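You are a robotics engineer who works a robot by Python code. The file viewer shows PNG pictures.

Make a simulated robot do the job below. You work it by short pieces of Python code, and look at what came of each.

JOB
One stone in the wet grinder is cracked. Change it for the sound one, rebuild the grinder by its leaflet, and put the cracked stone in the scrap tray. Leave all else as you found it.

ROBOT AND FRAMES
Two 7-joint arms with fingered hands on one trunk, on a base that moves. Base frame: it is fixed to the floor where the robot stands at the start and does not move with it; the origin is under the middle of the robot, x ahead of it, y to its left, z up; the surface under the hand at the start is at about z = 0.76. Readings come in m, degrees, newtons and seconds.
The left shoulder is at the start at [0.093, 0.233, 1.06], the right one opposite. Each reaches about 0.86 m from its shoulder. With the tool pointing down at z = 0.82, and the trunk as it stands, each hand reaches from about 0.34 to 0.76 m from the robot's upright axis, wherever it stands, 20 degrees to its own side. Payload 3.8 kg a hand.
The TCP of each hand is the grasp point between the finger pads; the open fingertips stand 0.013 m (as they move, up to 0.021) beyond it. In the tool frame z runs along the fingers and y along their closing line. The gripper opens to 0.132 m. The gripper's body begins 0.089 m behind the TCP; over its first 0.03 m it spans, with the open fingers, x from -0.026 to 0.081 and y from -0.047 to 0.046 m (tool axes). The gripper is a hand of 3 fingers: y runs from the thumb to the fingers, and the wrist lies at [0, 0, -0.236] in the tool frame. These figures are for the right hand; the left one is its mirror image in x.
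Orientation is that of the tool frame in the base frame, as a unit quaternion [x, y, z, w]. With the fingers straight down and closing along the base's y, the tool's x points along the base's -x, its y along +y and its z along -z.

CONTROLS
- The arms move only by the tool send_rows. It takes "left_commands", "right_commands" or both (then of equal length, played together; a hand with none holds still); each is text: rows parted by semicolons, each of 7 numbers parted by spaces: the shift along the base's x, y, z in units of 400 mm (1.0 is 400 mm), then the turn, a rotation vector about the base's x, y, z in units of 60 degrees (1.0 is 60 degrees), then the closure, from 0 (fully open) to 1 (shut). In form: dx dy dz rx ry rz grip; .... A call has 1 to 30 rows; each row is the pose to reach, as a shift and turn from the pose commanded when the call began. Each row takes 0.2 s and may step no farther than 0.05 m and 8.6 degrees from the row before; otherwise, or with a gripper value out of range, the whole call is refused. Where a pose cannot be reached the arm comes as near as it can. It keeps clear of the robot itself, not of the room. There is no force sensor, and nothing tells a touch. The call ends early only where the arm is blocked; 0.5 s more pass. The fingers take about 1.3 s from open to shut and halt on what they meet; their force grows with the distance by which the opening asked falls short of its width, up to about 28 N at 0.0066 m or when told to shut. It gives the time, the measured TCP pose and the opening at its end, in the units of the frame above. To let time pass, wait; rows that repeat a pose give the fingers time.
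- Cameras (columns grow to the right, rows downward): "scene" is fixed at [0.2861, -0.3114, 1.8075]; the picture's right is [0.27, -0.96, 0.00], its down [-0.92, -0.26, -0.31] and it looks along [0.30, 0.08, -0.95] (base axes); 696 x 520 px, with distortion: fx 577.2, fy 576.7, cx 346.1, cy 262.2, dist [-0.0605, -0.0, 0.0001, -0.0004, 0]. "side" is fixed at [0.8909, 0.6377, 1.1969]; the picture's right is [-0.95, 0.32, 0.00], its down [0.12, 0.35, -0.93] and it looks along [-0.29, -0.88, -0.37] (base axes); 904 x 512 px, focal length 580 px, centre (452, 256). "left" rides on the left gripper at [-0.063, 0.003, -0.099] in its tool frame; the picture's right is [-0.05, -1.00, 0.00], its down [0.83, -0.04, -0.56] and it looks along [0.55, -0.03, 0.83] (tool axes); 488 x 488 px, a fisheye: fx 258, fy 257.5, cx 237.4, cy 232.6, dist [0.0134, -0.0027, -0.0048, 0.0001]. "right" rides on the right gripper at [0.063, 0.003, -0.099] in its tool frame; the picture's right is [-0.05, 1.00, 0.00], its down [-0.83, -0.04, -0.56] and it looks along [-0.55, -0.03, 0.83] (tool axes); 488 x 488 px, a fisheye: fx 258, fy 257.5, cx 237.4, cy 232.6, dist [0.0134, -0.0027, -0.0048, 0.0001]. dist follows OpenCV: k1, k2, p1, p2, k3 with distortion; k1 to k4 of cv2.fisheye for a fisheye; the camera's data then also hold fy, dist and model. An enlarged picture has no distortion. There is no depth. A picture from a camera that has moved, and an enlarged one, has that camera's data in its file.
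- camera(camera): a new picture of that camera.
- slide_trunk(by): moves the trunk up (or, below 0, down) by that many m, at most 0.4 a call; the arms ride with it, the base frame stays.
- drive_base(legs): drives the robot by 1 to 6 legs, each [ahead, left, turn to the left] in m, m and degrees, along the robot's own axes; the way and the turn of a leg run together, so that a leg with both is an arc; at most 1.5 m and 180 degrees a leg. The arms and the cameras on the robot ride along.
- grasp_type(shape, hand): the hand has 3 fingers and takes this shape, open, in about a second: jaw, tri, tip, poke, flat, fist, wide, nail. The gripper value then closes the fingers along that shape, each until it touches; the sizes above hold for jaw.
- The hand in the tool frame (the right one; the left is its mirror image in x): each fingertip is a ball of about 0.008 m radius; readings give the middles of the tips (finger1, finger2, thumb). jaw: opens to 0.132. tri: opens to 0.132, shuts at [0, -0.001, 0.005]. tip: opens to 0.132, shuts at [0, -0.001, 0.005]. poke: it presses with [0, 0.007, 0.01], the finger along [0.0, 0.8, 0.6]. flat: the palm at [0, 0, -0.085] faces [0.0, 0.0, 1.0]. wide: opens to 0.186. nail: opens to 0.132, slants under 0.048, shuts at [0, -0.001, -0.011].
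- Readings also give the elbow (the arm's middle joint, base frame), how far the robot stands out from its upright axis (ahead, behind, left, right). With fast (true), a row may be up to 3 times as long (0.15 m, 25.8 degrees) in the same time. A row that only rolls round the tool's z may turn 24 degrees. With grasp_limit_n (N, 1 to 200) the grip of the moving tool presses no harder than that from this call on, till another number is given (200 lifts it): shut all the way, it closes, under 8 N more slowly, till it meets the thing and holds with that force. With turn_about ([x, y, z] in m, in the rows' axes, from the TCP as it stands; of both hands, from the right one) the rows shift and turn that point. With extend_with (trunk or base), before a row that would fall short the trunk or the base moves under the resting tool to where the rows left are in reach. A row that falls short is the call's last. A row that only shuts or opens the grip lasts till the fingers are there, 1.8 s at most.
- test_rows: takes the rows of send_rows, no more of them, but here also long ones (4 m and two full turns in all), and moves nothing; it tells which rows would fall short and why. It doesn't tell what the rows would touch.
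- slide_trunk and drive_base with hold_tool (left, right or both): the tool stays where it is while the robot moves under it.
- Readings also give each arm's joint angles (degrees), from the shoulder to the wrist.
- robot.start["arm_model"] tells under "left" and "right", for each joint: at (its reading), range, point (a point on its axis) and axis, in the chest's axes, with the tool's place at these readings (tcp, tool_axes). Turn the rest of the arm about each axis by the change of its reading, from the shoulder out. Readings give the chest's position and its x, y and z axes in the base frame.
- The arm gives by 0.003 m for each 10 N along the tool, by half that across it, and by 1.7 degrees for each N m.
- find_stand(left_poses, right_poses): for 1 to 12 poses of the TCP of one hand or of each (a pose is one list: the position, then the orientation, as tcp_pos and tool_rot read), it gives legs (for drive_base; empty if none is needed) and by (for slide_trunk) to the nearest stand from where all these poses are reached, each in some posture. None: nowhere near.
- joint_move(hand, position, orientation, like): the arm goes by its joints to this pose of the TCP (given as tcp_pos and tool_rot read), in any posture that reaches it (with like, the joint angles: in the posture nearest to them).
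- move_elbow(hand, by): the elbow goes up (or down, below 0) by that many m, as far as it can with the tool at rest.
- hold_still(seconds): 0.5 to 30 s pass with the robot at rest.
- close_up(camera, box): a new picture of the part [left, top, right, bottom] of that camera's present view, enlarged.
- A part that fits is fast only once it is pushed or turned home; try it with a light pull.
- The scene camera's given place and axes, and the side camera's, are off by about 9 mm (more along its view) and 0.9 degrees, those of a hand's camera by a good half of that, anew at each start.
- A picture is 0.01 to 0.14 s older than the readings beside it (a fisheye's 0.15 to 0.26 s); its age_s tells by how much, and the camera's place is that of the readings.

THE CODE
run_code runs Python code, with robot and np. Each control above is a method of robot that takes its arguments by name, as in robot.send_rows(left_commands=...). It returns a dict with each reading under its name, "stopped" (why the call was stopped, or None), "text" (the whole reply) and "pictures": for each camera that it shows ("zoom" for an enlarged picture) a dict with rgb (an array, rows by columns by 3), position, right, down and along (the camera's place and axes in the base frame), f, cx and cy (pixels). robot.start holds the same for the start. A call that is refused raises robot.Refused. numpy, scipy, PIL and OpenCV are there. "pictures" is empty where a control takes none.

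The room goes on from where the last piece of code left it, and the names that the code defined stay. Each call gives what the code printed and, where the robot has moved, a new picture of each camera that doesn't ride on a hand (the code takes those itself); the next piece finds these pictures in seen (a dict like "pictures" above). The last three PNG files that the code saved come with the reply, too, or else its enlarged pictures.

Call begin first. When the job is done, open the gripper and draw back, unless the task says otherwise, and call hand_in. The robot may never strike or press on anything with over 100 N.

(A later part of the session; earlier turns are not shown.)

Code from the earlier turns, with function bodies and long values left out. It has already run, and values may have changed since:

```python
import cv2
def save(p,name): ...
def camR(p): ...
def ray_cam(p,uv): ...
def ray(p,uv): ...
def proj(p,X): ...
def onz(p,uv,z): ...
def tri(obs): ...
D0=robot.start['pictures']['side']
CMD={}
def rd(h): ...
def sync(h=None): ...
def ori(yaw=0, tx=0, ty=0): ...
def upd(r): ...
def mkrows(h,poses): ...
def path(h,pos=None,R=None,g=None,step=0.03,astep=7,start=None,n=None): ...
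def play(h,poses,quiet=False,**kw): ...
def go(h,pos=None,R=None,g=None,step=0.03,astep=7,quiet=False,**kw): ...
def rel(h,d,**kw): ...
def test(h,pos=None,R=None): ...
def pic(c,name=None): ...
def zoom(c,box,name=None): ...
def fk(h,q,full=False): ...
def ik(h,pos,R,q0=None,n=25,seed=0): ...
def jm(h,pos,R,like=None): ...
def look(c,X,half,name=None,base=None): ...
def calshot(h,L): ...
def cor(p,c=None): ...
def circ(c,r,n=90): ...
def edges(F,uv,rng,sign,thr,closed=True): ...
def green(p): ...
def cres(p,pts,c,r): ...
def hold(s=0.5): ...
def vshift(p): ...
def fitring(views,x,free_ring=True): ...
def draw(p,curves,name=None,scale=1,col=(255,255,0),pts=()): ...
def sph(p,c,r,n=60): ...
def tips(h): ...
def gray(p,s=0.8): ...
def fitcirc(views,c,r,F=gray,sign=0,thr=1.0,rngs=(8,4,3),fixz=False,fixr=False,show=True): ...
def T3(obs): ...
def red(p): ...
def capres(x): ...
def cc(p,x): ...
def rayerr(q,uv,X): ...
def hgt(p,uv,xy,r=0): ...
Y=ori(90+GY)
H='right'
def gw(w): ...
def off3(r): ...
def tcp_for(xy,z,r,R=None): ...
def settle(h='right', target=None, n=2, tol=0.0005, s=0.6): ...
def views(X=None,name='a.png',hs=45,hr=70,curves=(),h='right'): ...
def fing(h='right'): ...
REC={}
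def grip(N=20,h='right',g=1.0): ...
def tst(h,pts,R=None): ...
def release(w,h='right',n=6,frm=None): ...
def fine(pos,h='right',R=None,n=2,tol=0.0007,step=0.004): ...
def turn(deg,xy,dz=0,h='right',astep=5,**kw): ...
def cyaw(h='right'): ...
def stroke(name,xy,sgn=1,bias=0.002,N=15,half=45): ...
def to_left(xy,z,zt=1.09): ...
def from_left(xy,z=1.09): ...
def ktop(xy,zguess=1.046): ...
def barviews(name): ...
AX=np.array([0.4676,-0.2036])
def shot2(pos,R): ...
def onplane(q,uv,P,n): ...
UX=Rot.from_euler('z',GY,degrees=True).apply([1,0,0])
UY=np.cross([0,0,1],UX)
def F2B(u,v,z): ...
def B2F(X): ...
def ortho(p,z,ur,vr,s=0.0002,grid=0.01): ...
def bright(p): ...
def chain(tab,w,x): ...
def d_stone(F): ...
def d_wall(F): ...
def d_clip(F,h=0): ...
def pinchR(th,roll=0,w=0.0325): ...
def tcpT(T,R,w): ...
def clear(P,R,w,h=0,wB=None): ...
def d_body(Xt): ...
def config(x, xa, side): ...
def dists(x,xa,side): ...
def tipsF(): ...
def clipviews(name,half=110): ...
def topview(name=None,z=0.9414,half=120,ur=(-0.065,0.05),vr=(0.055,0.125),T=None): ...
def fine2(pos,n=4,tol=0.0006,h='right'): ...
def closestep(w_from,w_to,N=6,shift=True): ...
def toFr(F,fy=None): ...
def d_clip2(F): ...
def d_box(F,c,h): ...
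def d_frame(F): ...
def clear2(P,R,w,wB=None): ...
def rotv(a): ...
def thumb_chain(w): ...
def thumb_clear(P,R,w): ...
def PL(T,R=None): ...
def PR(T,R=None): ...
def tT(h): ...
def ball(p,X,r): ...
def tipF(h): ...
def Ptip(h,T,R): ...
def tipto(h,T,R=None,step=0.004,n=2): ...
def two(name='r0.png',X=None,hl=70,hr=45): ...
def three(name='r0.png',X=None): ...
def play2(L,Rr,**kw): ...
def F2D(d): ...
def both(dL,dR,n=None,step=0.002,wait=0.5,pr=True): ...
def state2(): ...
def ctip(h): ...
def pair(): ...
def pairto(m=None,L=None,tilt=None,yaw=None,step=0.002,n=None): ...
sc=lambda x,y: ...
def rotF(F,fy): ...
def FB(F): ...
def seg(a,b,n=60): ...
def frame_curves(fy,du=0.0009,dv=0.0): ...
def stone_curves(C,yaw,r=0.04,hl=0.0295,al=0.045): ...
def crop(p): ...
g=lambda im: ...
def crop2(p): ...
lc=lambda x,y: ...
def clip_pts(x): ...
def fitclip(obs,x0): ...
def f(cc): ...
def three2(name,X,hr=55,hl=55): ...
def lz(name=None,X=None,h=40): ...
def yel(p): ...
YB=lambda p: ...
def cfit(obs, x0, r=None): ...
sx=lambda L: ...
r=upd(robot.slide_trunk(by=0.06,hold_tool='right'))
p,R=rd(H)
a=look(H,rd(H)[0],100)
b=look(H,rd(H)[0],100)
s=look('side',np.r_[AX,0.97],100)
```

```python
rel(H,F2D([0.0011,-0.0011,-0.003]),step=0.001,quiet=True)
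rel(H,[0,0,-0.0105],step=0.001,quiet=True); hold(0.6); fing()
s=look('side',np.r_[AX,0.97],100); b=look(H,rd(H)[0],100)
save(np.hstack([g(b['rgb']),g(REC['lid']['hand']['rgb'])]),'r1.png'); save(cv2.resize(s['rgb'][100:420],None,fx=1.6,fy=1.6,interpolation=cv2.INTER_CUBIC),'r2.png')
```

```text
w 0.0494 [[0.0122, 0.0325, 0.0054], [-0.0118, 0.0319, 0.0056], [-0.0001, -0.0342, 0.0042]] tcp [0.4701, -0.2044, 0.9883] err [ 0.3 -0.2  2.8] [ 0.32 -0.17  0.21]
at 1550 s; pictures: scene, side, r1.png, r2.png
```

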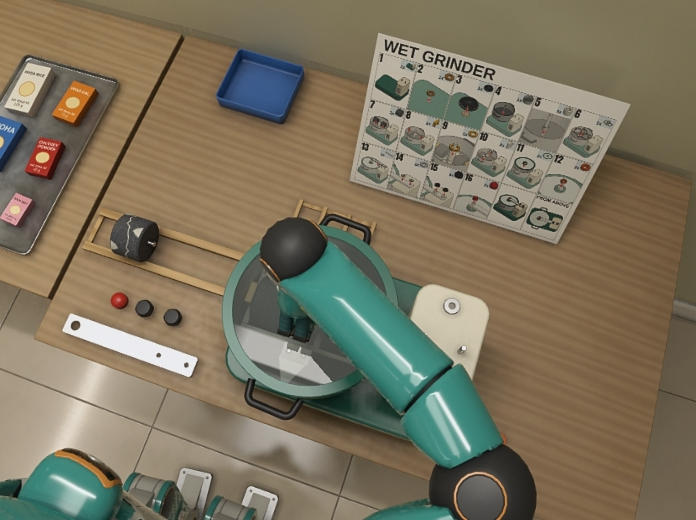

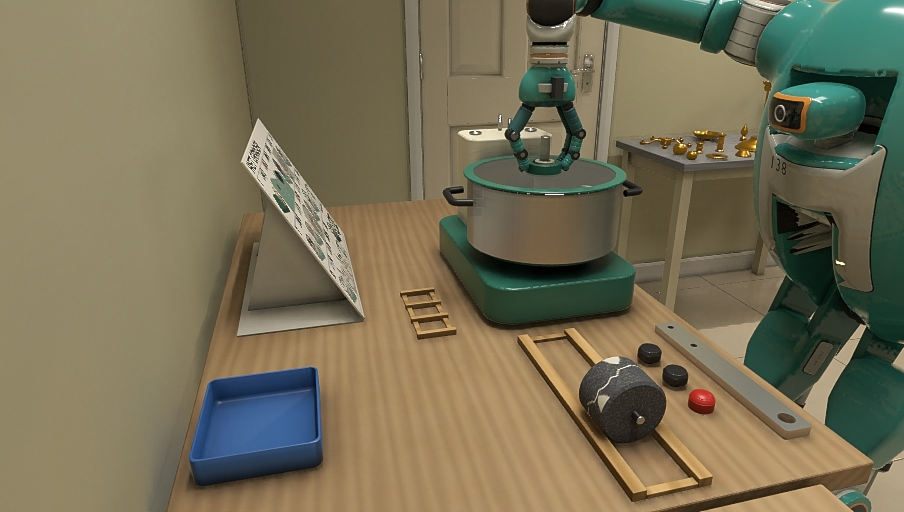

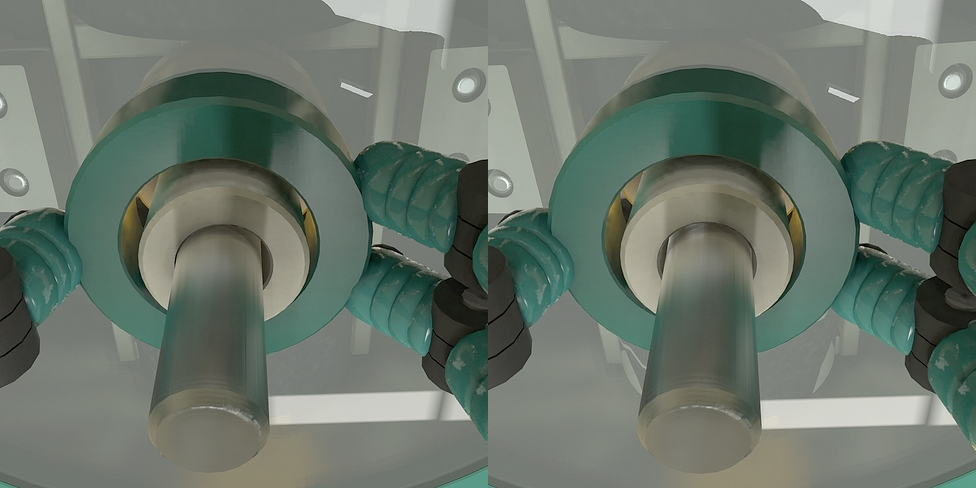

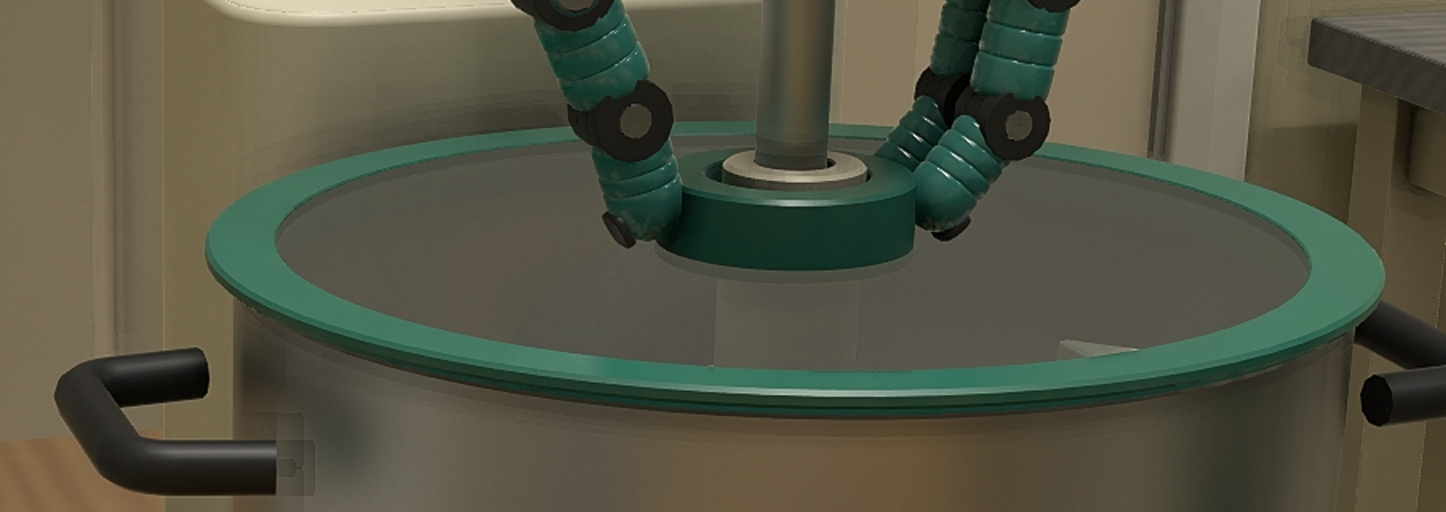

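```python
rel(H,[0,0,-0.001],step=0.001,quiet=True); hold(0.5)
release(0.072,n=8)
rel(H,[0,0,0.024],step=0.005,quiet=True)
s0=look('side',np.r_[AX,0.97],100)
go(H,g=gw(0.037),quiet=True); hold(0.8)
print(fine(np.r_[AX+[0.001,0],1.004],n=1))
p1=CMD[H][0].copy()
for k in range(4):
    rel(H,[0,0,-0.0017],step=0.001,quiet=True); hold(0.5); print(CMD[H][0][2].round(4),rd(H)[0])
go(H,p1,step=0.003,quiet=True); go(H,g=gw(0.05),quiet=True); rel(H,[0,0,0.09],step=0.015,quiet=True)
go(H,[0.40,-0.54,1.09],step=0.03,quiet=True); hold(0.6)
s=look('side',np.r_[AX,0.97],100); now=pic('side')
cr=lambda p:cv2.resize(p['rgb'][125:215,440:650],None,fx=6,fy=6,interpolation=cv2.INTER_CUBIC)
save(np.vstack([cr(D0),cr(now)]),'r1.png'); save(np.vstack([s0['rgb'][140:400],s['rgb'][140:400]]),'r2.png')
```

```text
[-0.002  -0.0016  0.0015]
1.001 [ 0.4667 -0.2035  1.0038]
0.9993 [ 0.4678 -0.2028  1.0017]
0.9976 [ 0.4682 -0.2034  1.0013]
0.9959 [ 0.4682 -0.2048  1.0004]
at 1572 s; pictures: scene, side, r1.png, r2.png
```

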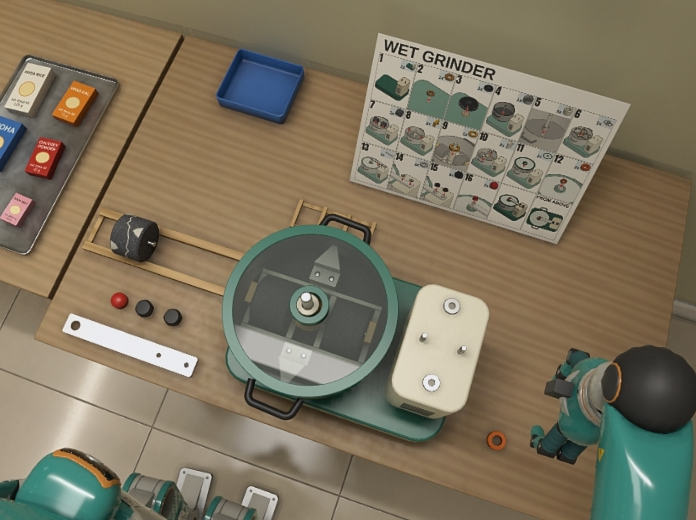

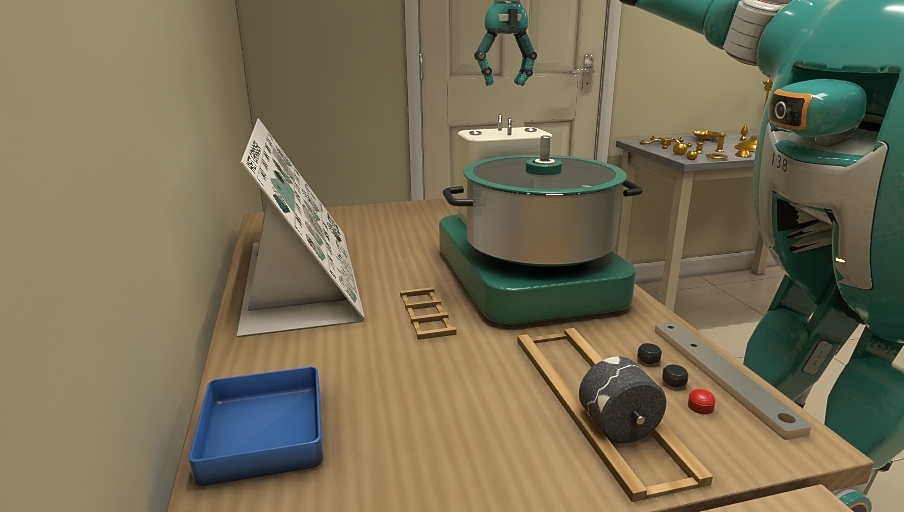

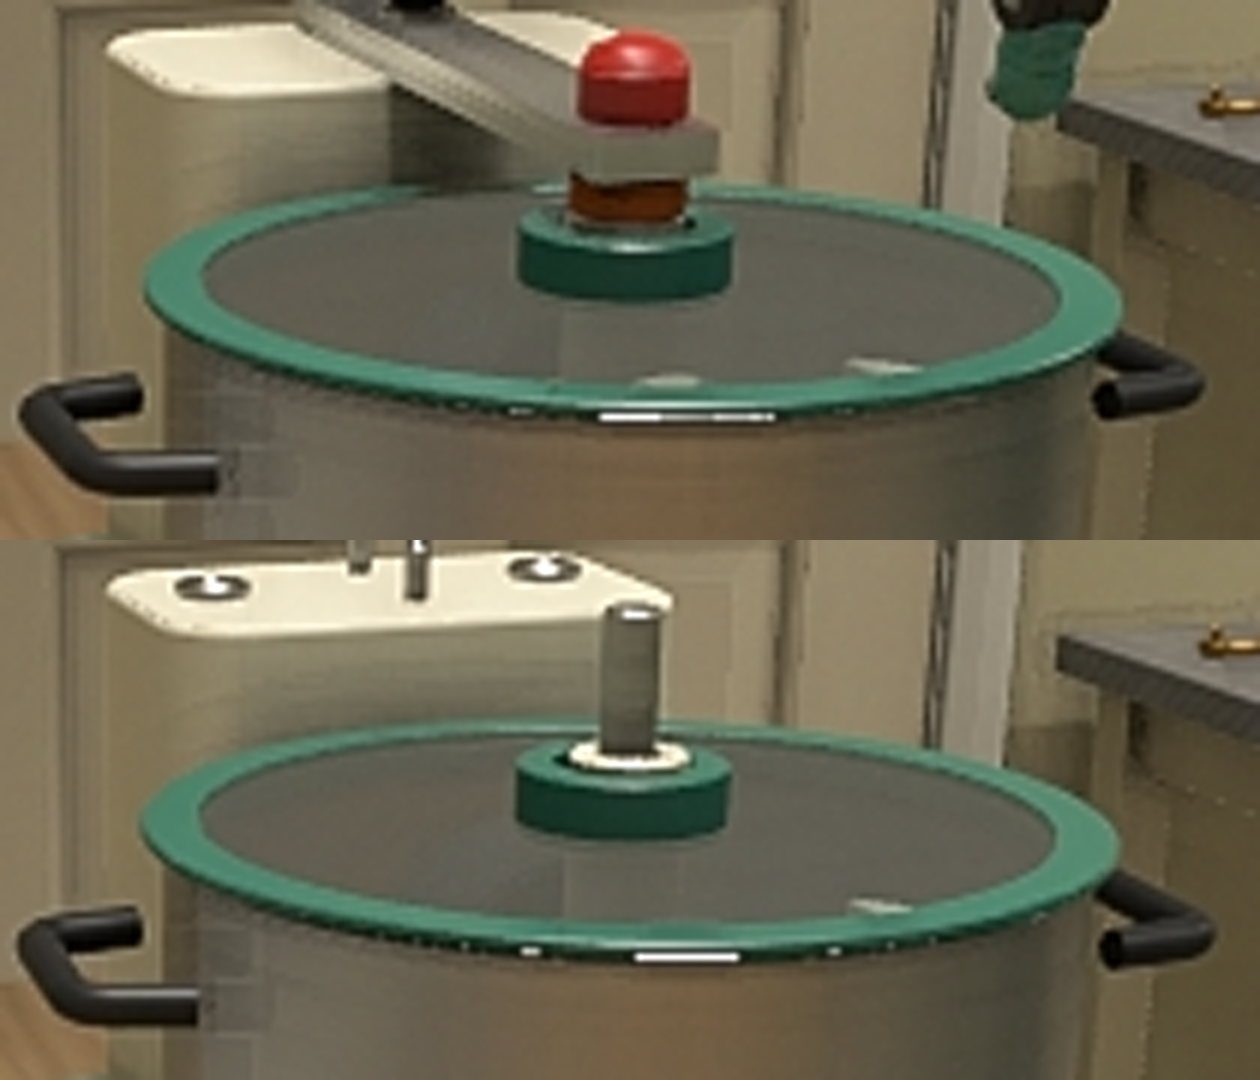

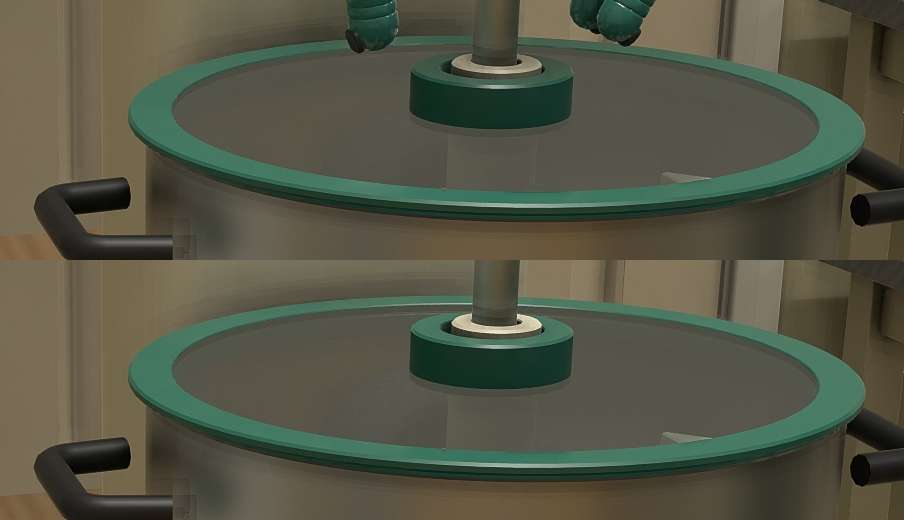

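```python
go(H,[0.3694,-0.558,1.0],Y,g=gw(0.046),step=0.03,quiet=True,grasp_limit_n=10)
go(H,[0.3694,-0.556,0.83],step=0.025,quiet=True)
print(fine([0.3694,-0.5549,0.80],step=0.01,n=1))
a=look(H,np.array([0.368,-0.555,0.77]),80)
x=fitcirc([a],[0.368,-0.555,0.7705],0.016,F=YB,fixz=True,fixr=True)
draw(a,[circ(x[:3],0.016),circ(x[:3],0.0095)],'r1.png'); print(tcp_for(x[:2],0.7745,0.016))
```

```text
[ 0.0004 -0.0014  0.0001]
circ [ 0.3667 -0.5556  0.7705  0.016 ] med px 0.55 [72]
[ 0.3678 -0.5557  0.7745]
at 1578 s; pictures: scene, side, r1.png
```

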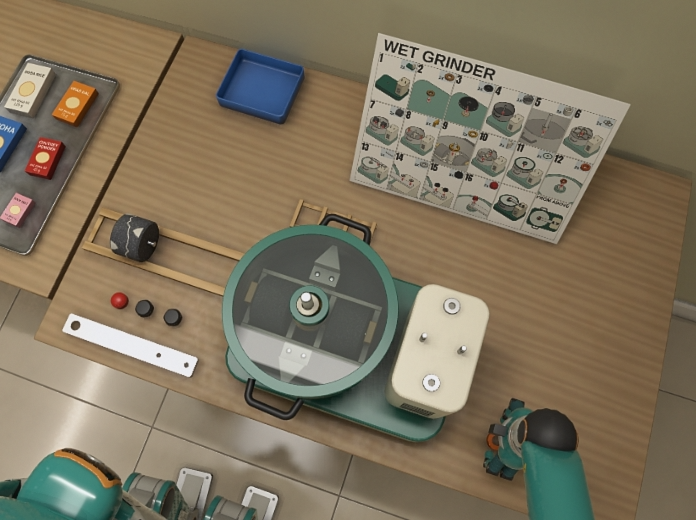

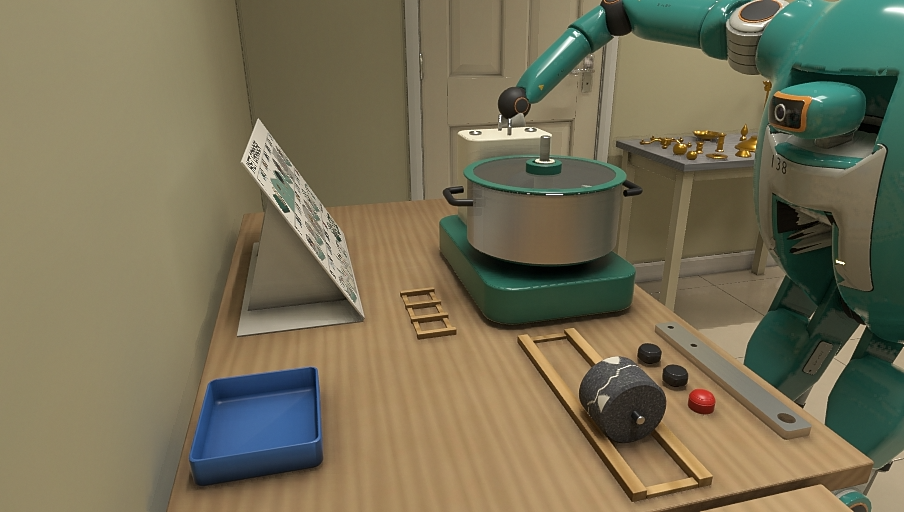

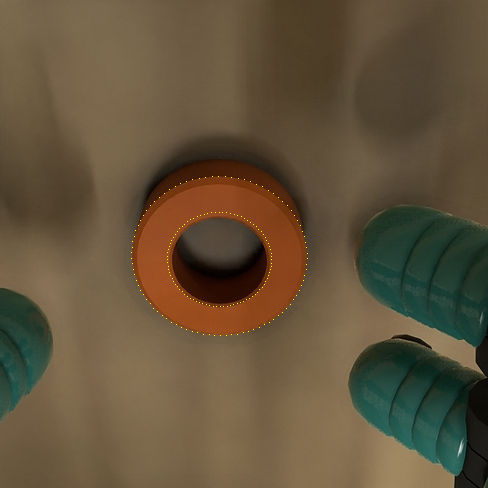

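```python
print(fine([0.3682,-0.5555,0.7748],step=0.004,n=2))
p,R,_=CMD[H]
play(H,[(p,R,gw(w)) for w in (0.040,0.035,0.031,0.028,0.026)],quiet=True,grasp_limit_n=10); grip(10)
rel(H,[0,0,0.01],step=0.002,quiet=True); rel(H,[0,-0.005,0.30],step=0.025,quiet=True)
go(H,[0.4693,-0.2041,1.085],step=0.03,quiet=True)
print(fine([0.4690,-0.2041,1.052],step=0.006,n=2)); fing()
a=look(H,np.r_[AX,1.04],60); s=look('side',np.r_[AX,1.035],35)
save(np.hstack([g(a['rgb']),s['rgb'][:488,150:750]]),'r1.png')
save(np.hstack([g(REC['spup']['hand']['rgb']),REC['spup']['side']['rgb'][:488,150:750]]),'r2.png'); print(REC['spup']['tcp'][0],REC['spup']['hand']['f'],a['f'])
```

```text
[ 0.0007 -0.0002  0.0004]
w 0.025 [[0.0122, 0.0208, 0.0049], [-0.012, 0.0203, 0.005], [0.0003, -0.0204, 0.0042]] tcp [0.3688, -0.5558, 0.7755] err [ 0.8 -0.4  3.7] [ 0.24 -0.25  0.13]
[ 0.0001 -0.0005  0.0002]
w 0.0255 [[0.0122, 0.0208, 0.0049], [-0.012, 0.0203, 0.005], [0.0003, -0.0204, 0.0042]] tcp [0.4691, -0.2046, 1.0522] err [ 0.3 -1.2  1.2] [ 0.32 -0.17 -0.04]
[ 0.4688 -0.2029  1.0522] 836.7 1002.0
at 1597 s; pictures: scene, side, r1.png, r2.png
```

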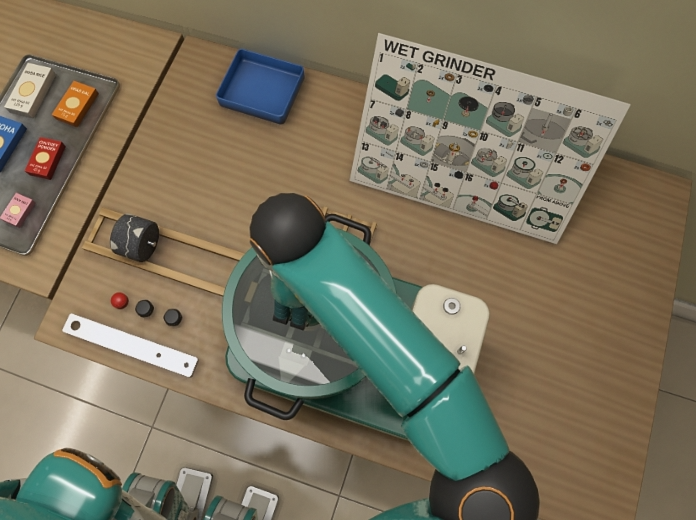

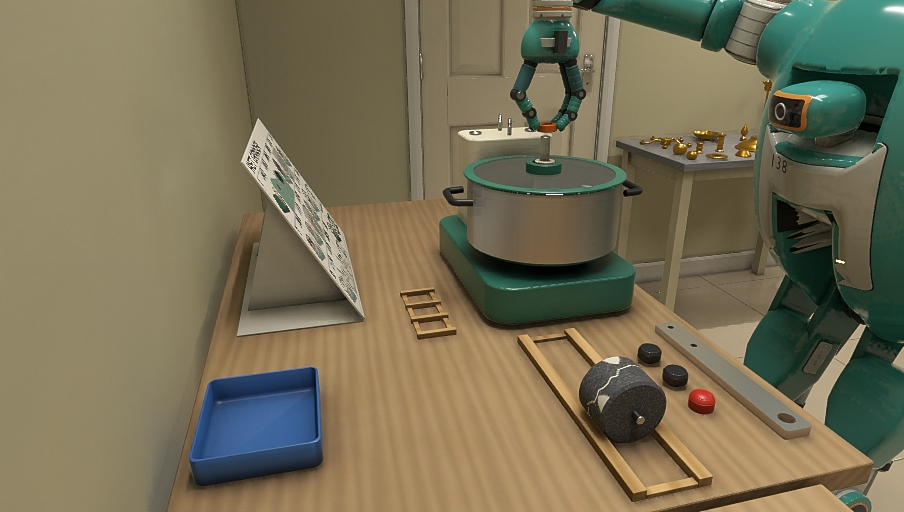

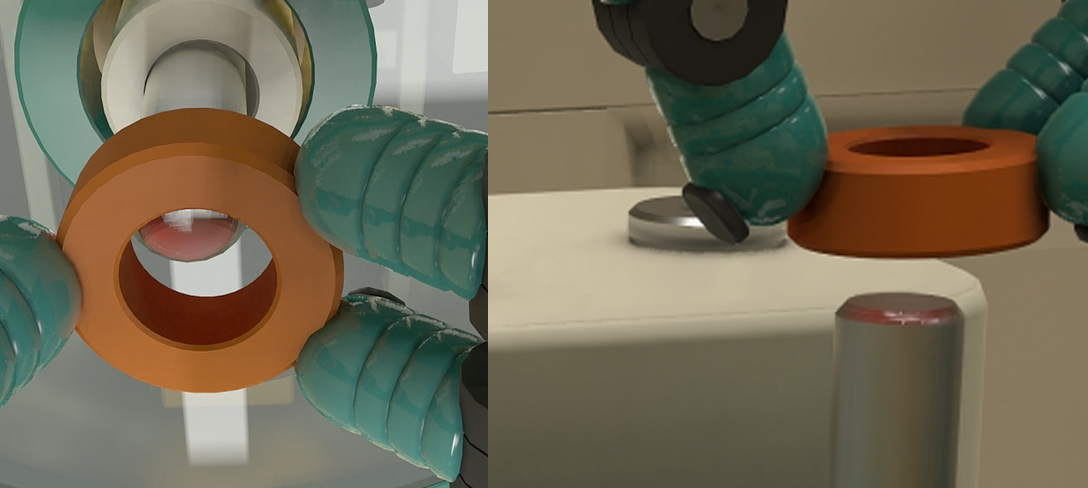

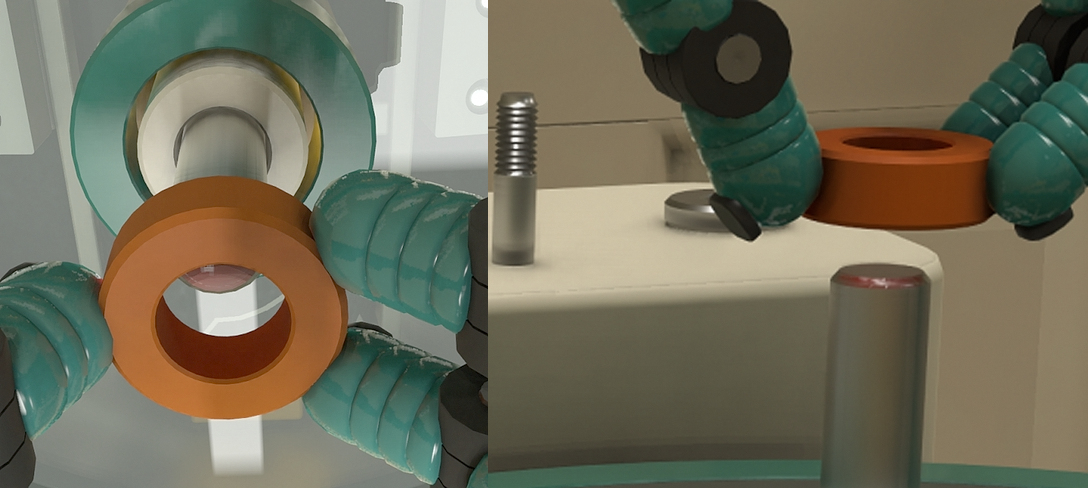

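```python
sx=lambda L:[(x-488+150,y) for x,y in L]
sp=cfit([(a,[(118,279),(278,279),(198,208),(198,350),(140,229),(255,230),(141,330),(256,328)]),(s,sx([(849,148),(992,145),(920,138),(920,155)]))],np.r_[AX,1.048,0.0095])
sh=cfit([(a,[(139,224),(237,226),(188,262),(155,251),(222,251)]),(s,sx([(835,312),(964,314),(900,325)]))],np.r_[AX,1.0265,0.008],r=0.008)
d=(sh-sp)[:3]; d[2]=0; print(B2F(np.r_[AX,0]+d)*1000)
```

```text
[  -0.5   -1.8 1047.8] r 9.0 [ 2.   2.4 -1.6 -0.9 -0.2  0.2 -1.1  1.4 -6.3 -7.2  9.3 -8.8  0. ]
[   1.2    0.  1026. ] r 8.0 [ 5.7  8.5 -3.7 -2.3 -0.2  2.1 -5.5  3.4  0. ]
[1.7883 1.8108 0.    ]
at 1597 s; pictures: none, as the robot has not moved
```

```python
rel(H,F2D([0.0019,0,-0.006]),step=0.001,quiet=True); hold(0.6); fing()
a=look(H,np.r_[AX,1.036],60); s=look('side',np.r_[AX,1.03],35)
rel(H,[0,0,-0.006],step=0.001,quiet=True); hold(0.6); fing()
a2=look(H,np.r_[AX,1.03],60); s2=look('side',np.r_[AX,1.03],35)
save(np.vstack([np.hstack([g(a['rgb']),s['rgb'][:488,200:800]]),np.hstack([g(a2['rgb']),s2['rgb'][:488,200:800]])]),'r1.png')
```

```text
w 0.0255 [[0.0122, 0.0208, 0.0049], [-0.012, 0.0203, 0.005], [0.0003, -0.0204, 0.0042]] tcp [0.4704, -0.2047, 1.0466] err [-0.3 -1.2  1.6] [ 0.32 -0.17 -0.04]
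w 0.0256 [[0.0125, 0.0208, 0.0052], [-0.012, 0.0203, 0.005], [-0.0003, -0.0202, 0.0027]] tcp [0.4704, -0.2045, 1.0417] err [-0.3 -1.   2.7] [ 0.4  -0.26  0.05]
at 1601 s; pictures: scene, side, r1.png
```

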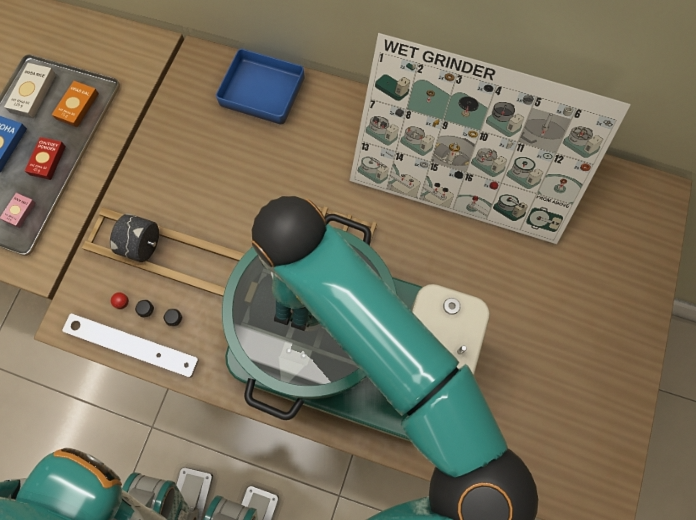

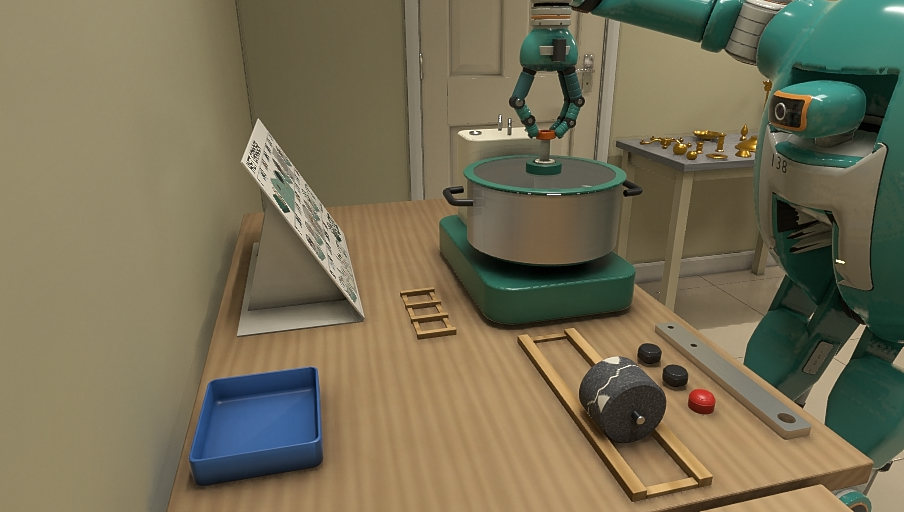

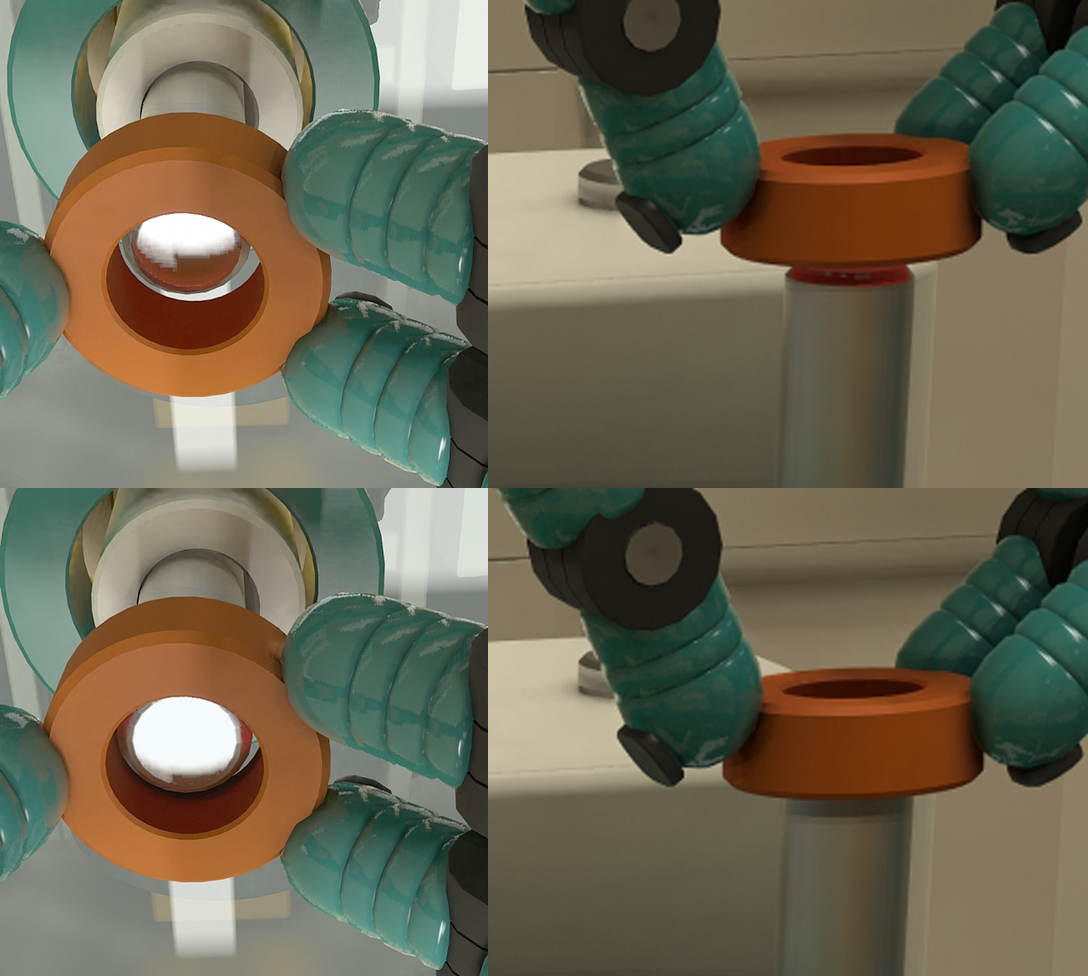

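```python
rel(H,F2D([0.0002,0.0003,-0.030]),step=0.002,quiet=True); hold(0.5); fing()
s=look('side',np.r_[AX,1.0],35)
rel(H,[0,0,-0.006],step=0.001,quiet=True); hold(0.6); fing()
s1=look('side',np.r_[AX,1.0],35)
release(0.045,n=8)
s2=look('side',np.r_[AX,1.0],35)
rel(H,[0,0,0.08],step=0.012,quiet=True)
save(np.hstack([x_['rgb'][:,220:720] for x_ in (s,s1,s2)]),'r1.png'); save(REC['sp']['side'],'r2.png')
```

```text
w 0.0242 [[0.0125, 0.0208, 0.0052], [-0.012, 0.0203, 0.005], [0.0003, -0.02, 0.0034]] tcp [0.4711, -0.2037, 1.0121] err [ 0.1 -0.5  3.1] [ 0.24 -0.25  0.21]
w 0.0244 [[0.0125, 0.0208, 0.0052], [-0.012, 0.0203, 0.005], [0.0003, -0.02, 0.0034]] tcp [0.4717, -0.2036, 1.0058] err [ 0.7 -0.4  2.8] [ 0.31 -0.33  0.13]
at 1612 s; pictures: scene, side, r1.png, r2.png
```

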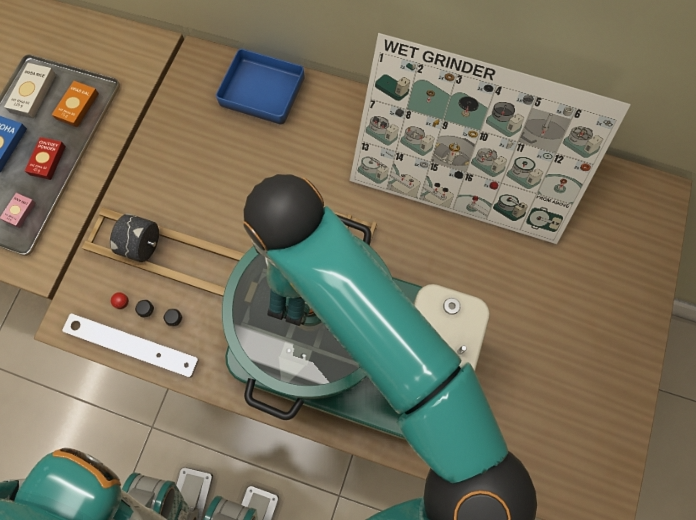

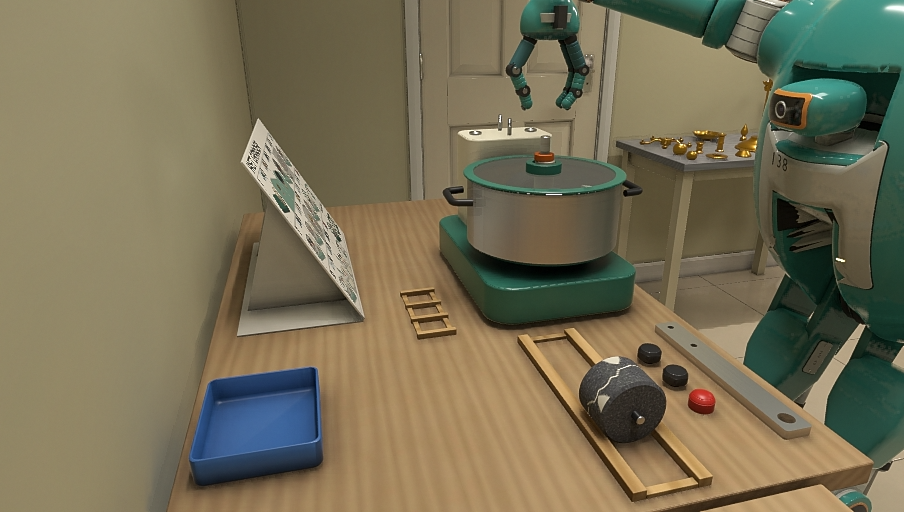

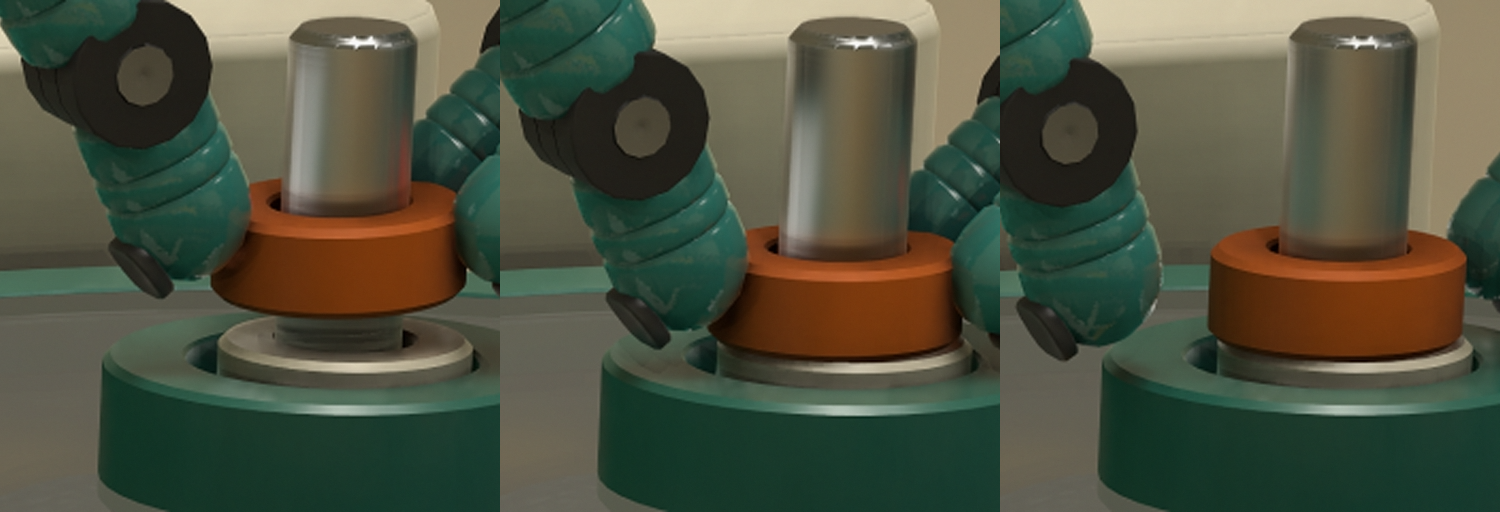

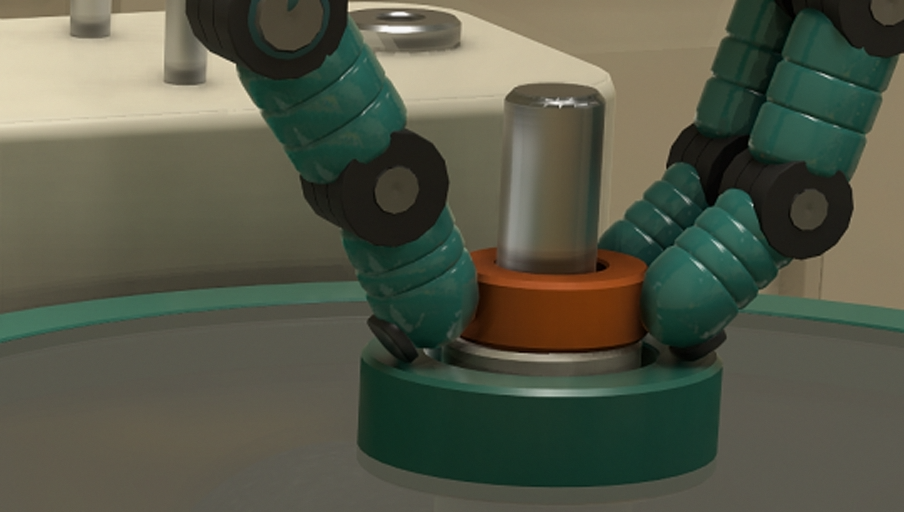

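```python
go(H,g=gw(0.052),quiet=True,grasp_limit_n=28)
to_left((0.357,0.1168),0.80); hold(0.6)
a=pic(H,'r0.png')
hs=[np.array([0.3507,0.007,0.7705]),np.array([0.3522,0.0625,0.7705]),np.array([0.3614,0.2325,0.7705])]
ims=[];HB=[]
for X_,r_ in zip(hs,(0.0047,0.0047,0.0095)):
    z_=look(H,X_,42,base=a); x=fitcirc([z_],X_,r_,rngs=(25,8,4),fixz=True); HB.append(x); ims.append(draw(z_,[circ(x[:3],x[3])]))
save(np.hstack(ims),'r1.png')
c=look('scene',np.array([0.356,0.116,0.77]),85); draw(c,[circ(x[:3],x[3]) for x in HB],'r2.png',scale=1.5);
```

```text
circ [0.3507 0.007  0.7705 0.0047] med px 0.0 [0]
circ [0.3535 0.0605 0.7705 0.0049] med px 1.48 [36]
circ [0.3637 0.2306 0.7705 0.0095] med px 0.08 [72]
at 1619 s; pictures: scene, side, r0.png, r1.png, r2.png
```

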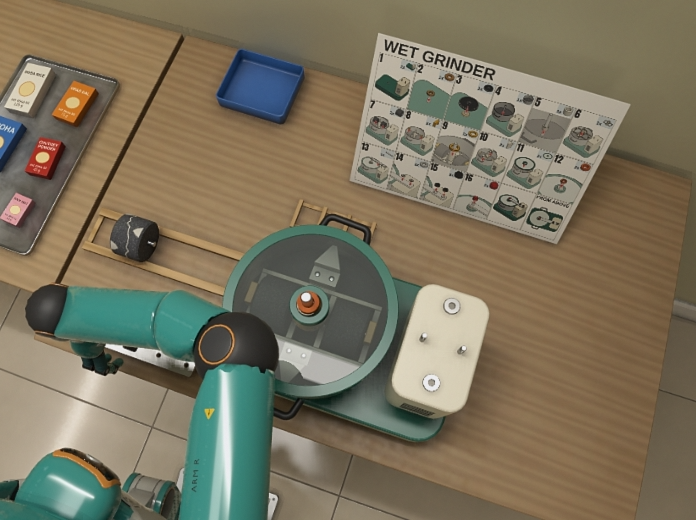

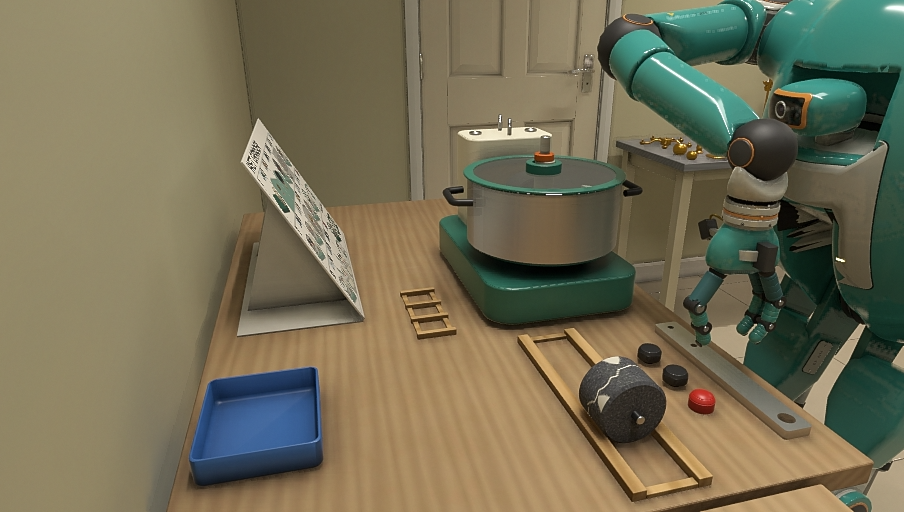

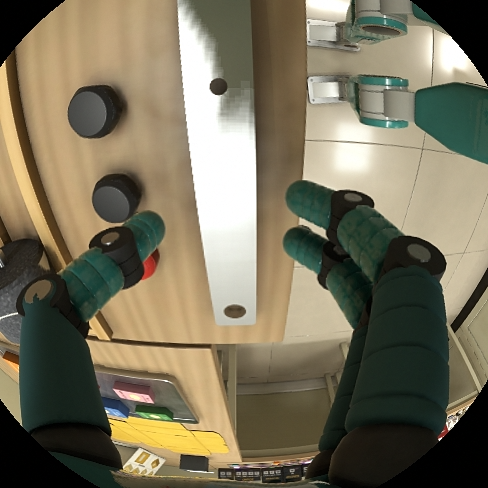

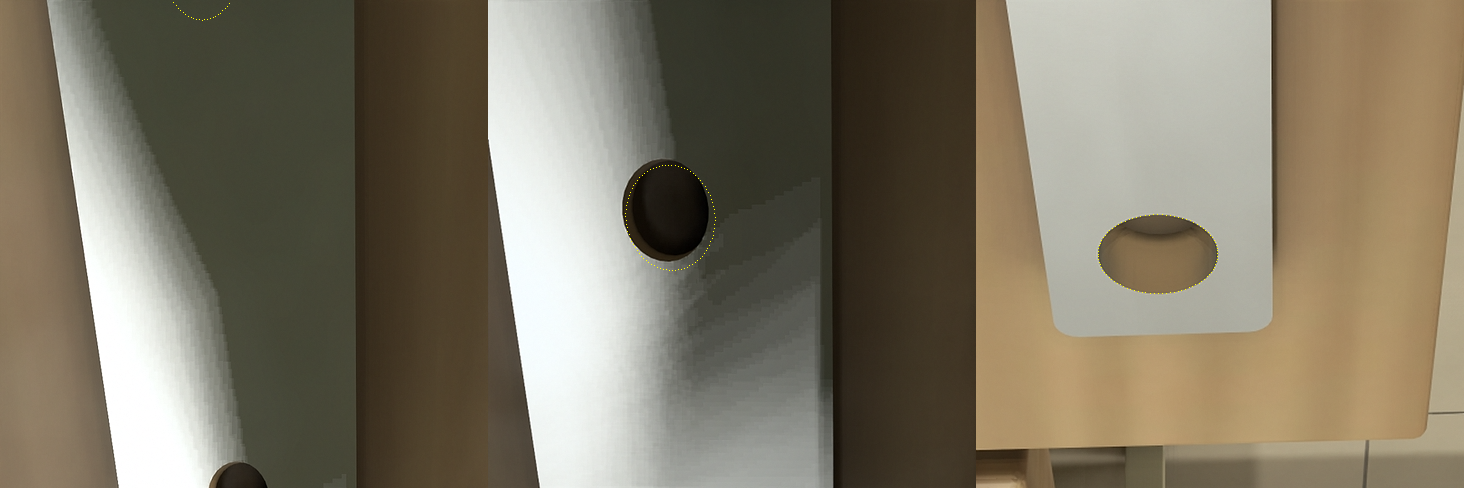

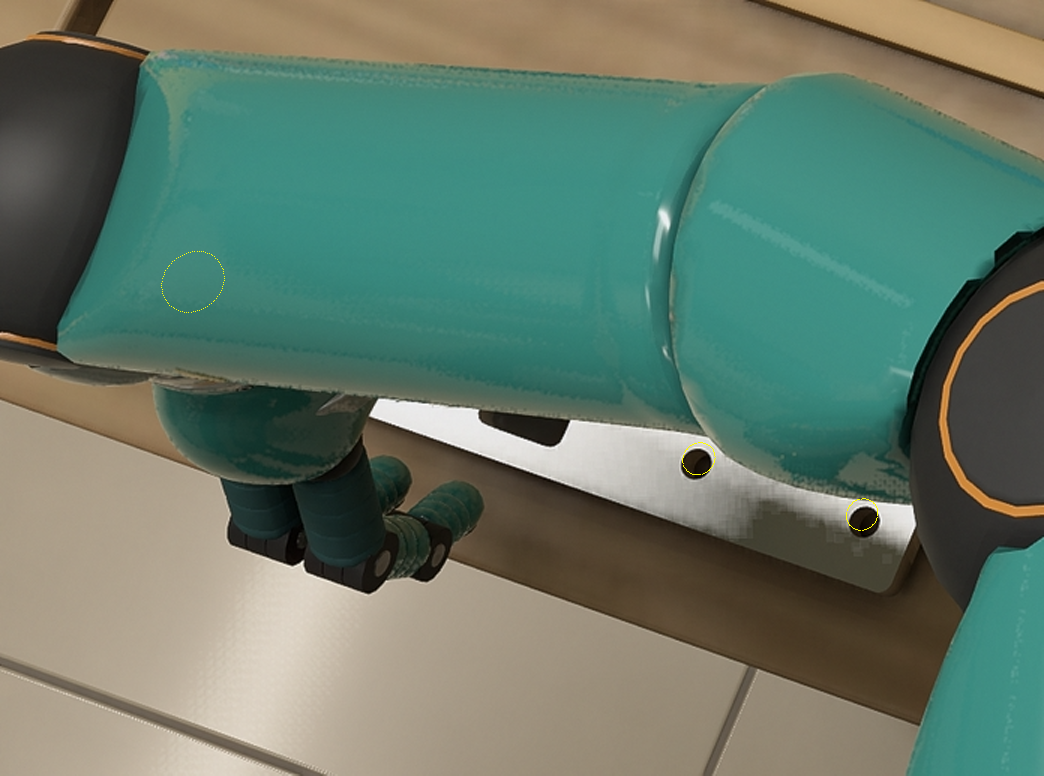

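```python
print(fine([0.3568,0.1161,0.7748],step=0.004,n=2))
p,R,_=CMD[H]
play(H,[(p,R,gw(w)) for w in (0.046,0.041,0.038,0.036,0.034)],quiet=True,grasp_limit_n=28); grip(28)
rel(H,[0,0,0.008],step=0.0015,quiet=True); rel(H,[0,0,0.02],step=0.005,quiet=True); hold(0.7); fing()
a=pic(H); s=look('side',rd(H)[0]-[0,0,0.01],110)
P=rd(H)[0]
def bar_curves(P,z0=-0.016,dv=0.0,R=None):
    C=[]
    for u in (-0.018,0.018):
        for z in (z0,z0+0.012): C.append(P+seg(UX*u+UY*(-0.1325+dv)+[0,0,z],UX*u+UY*(0.1295+dv)+[0,0,z],200))
    for v,r_ in ((-0.1117,0.0047),(-0.0564,0.0047),(0.1139,0.0095)): C.append(circ(P+UY*(v+dv)+[0,0,z0+0.012],r_))
    return C
save(np.hstack([a['rgb'],REC['barup']['v'][1]['rgb']]),'r1.png'); draw(s,bar_curves(P),'r2.png',scale=1.3);
```

```text
[0.0001 0.0004 0.0001]
w 0.0328 [[0.0124, 0.024, 0.0056], [-0.0115, 0.0243, 0.0055], [0.0004, -0.0226, 0.0028]] tcp [0.3569, 0.1165, 0.7745] err [0.4 0.2 1. ] [ 0.32 -0.17  0.05]
w 0.0327 [[0.0124, 0.024, 0.0056], [-0.0115, 0.0243, 0.0055], [0.0004, -0.0226, 0.0028]] tcp [0.357, 0.1161, 0.8027] err [ 0.5 -0.2  1.2] [ 0.24 -0.25  0.05]
at 1631 s; pictures: scene, side, r1.png, r2.png
```

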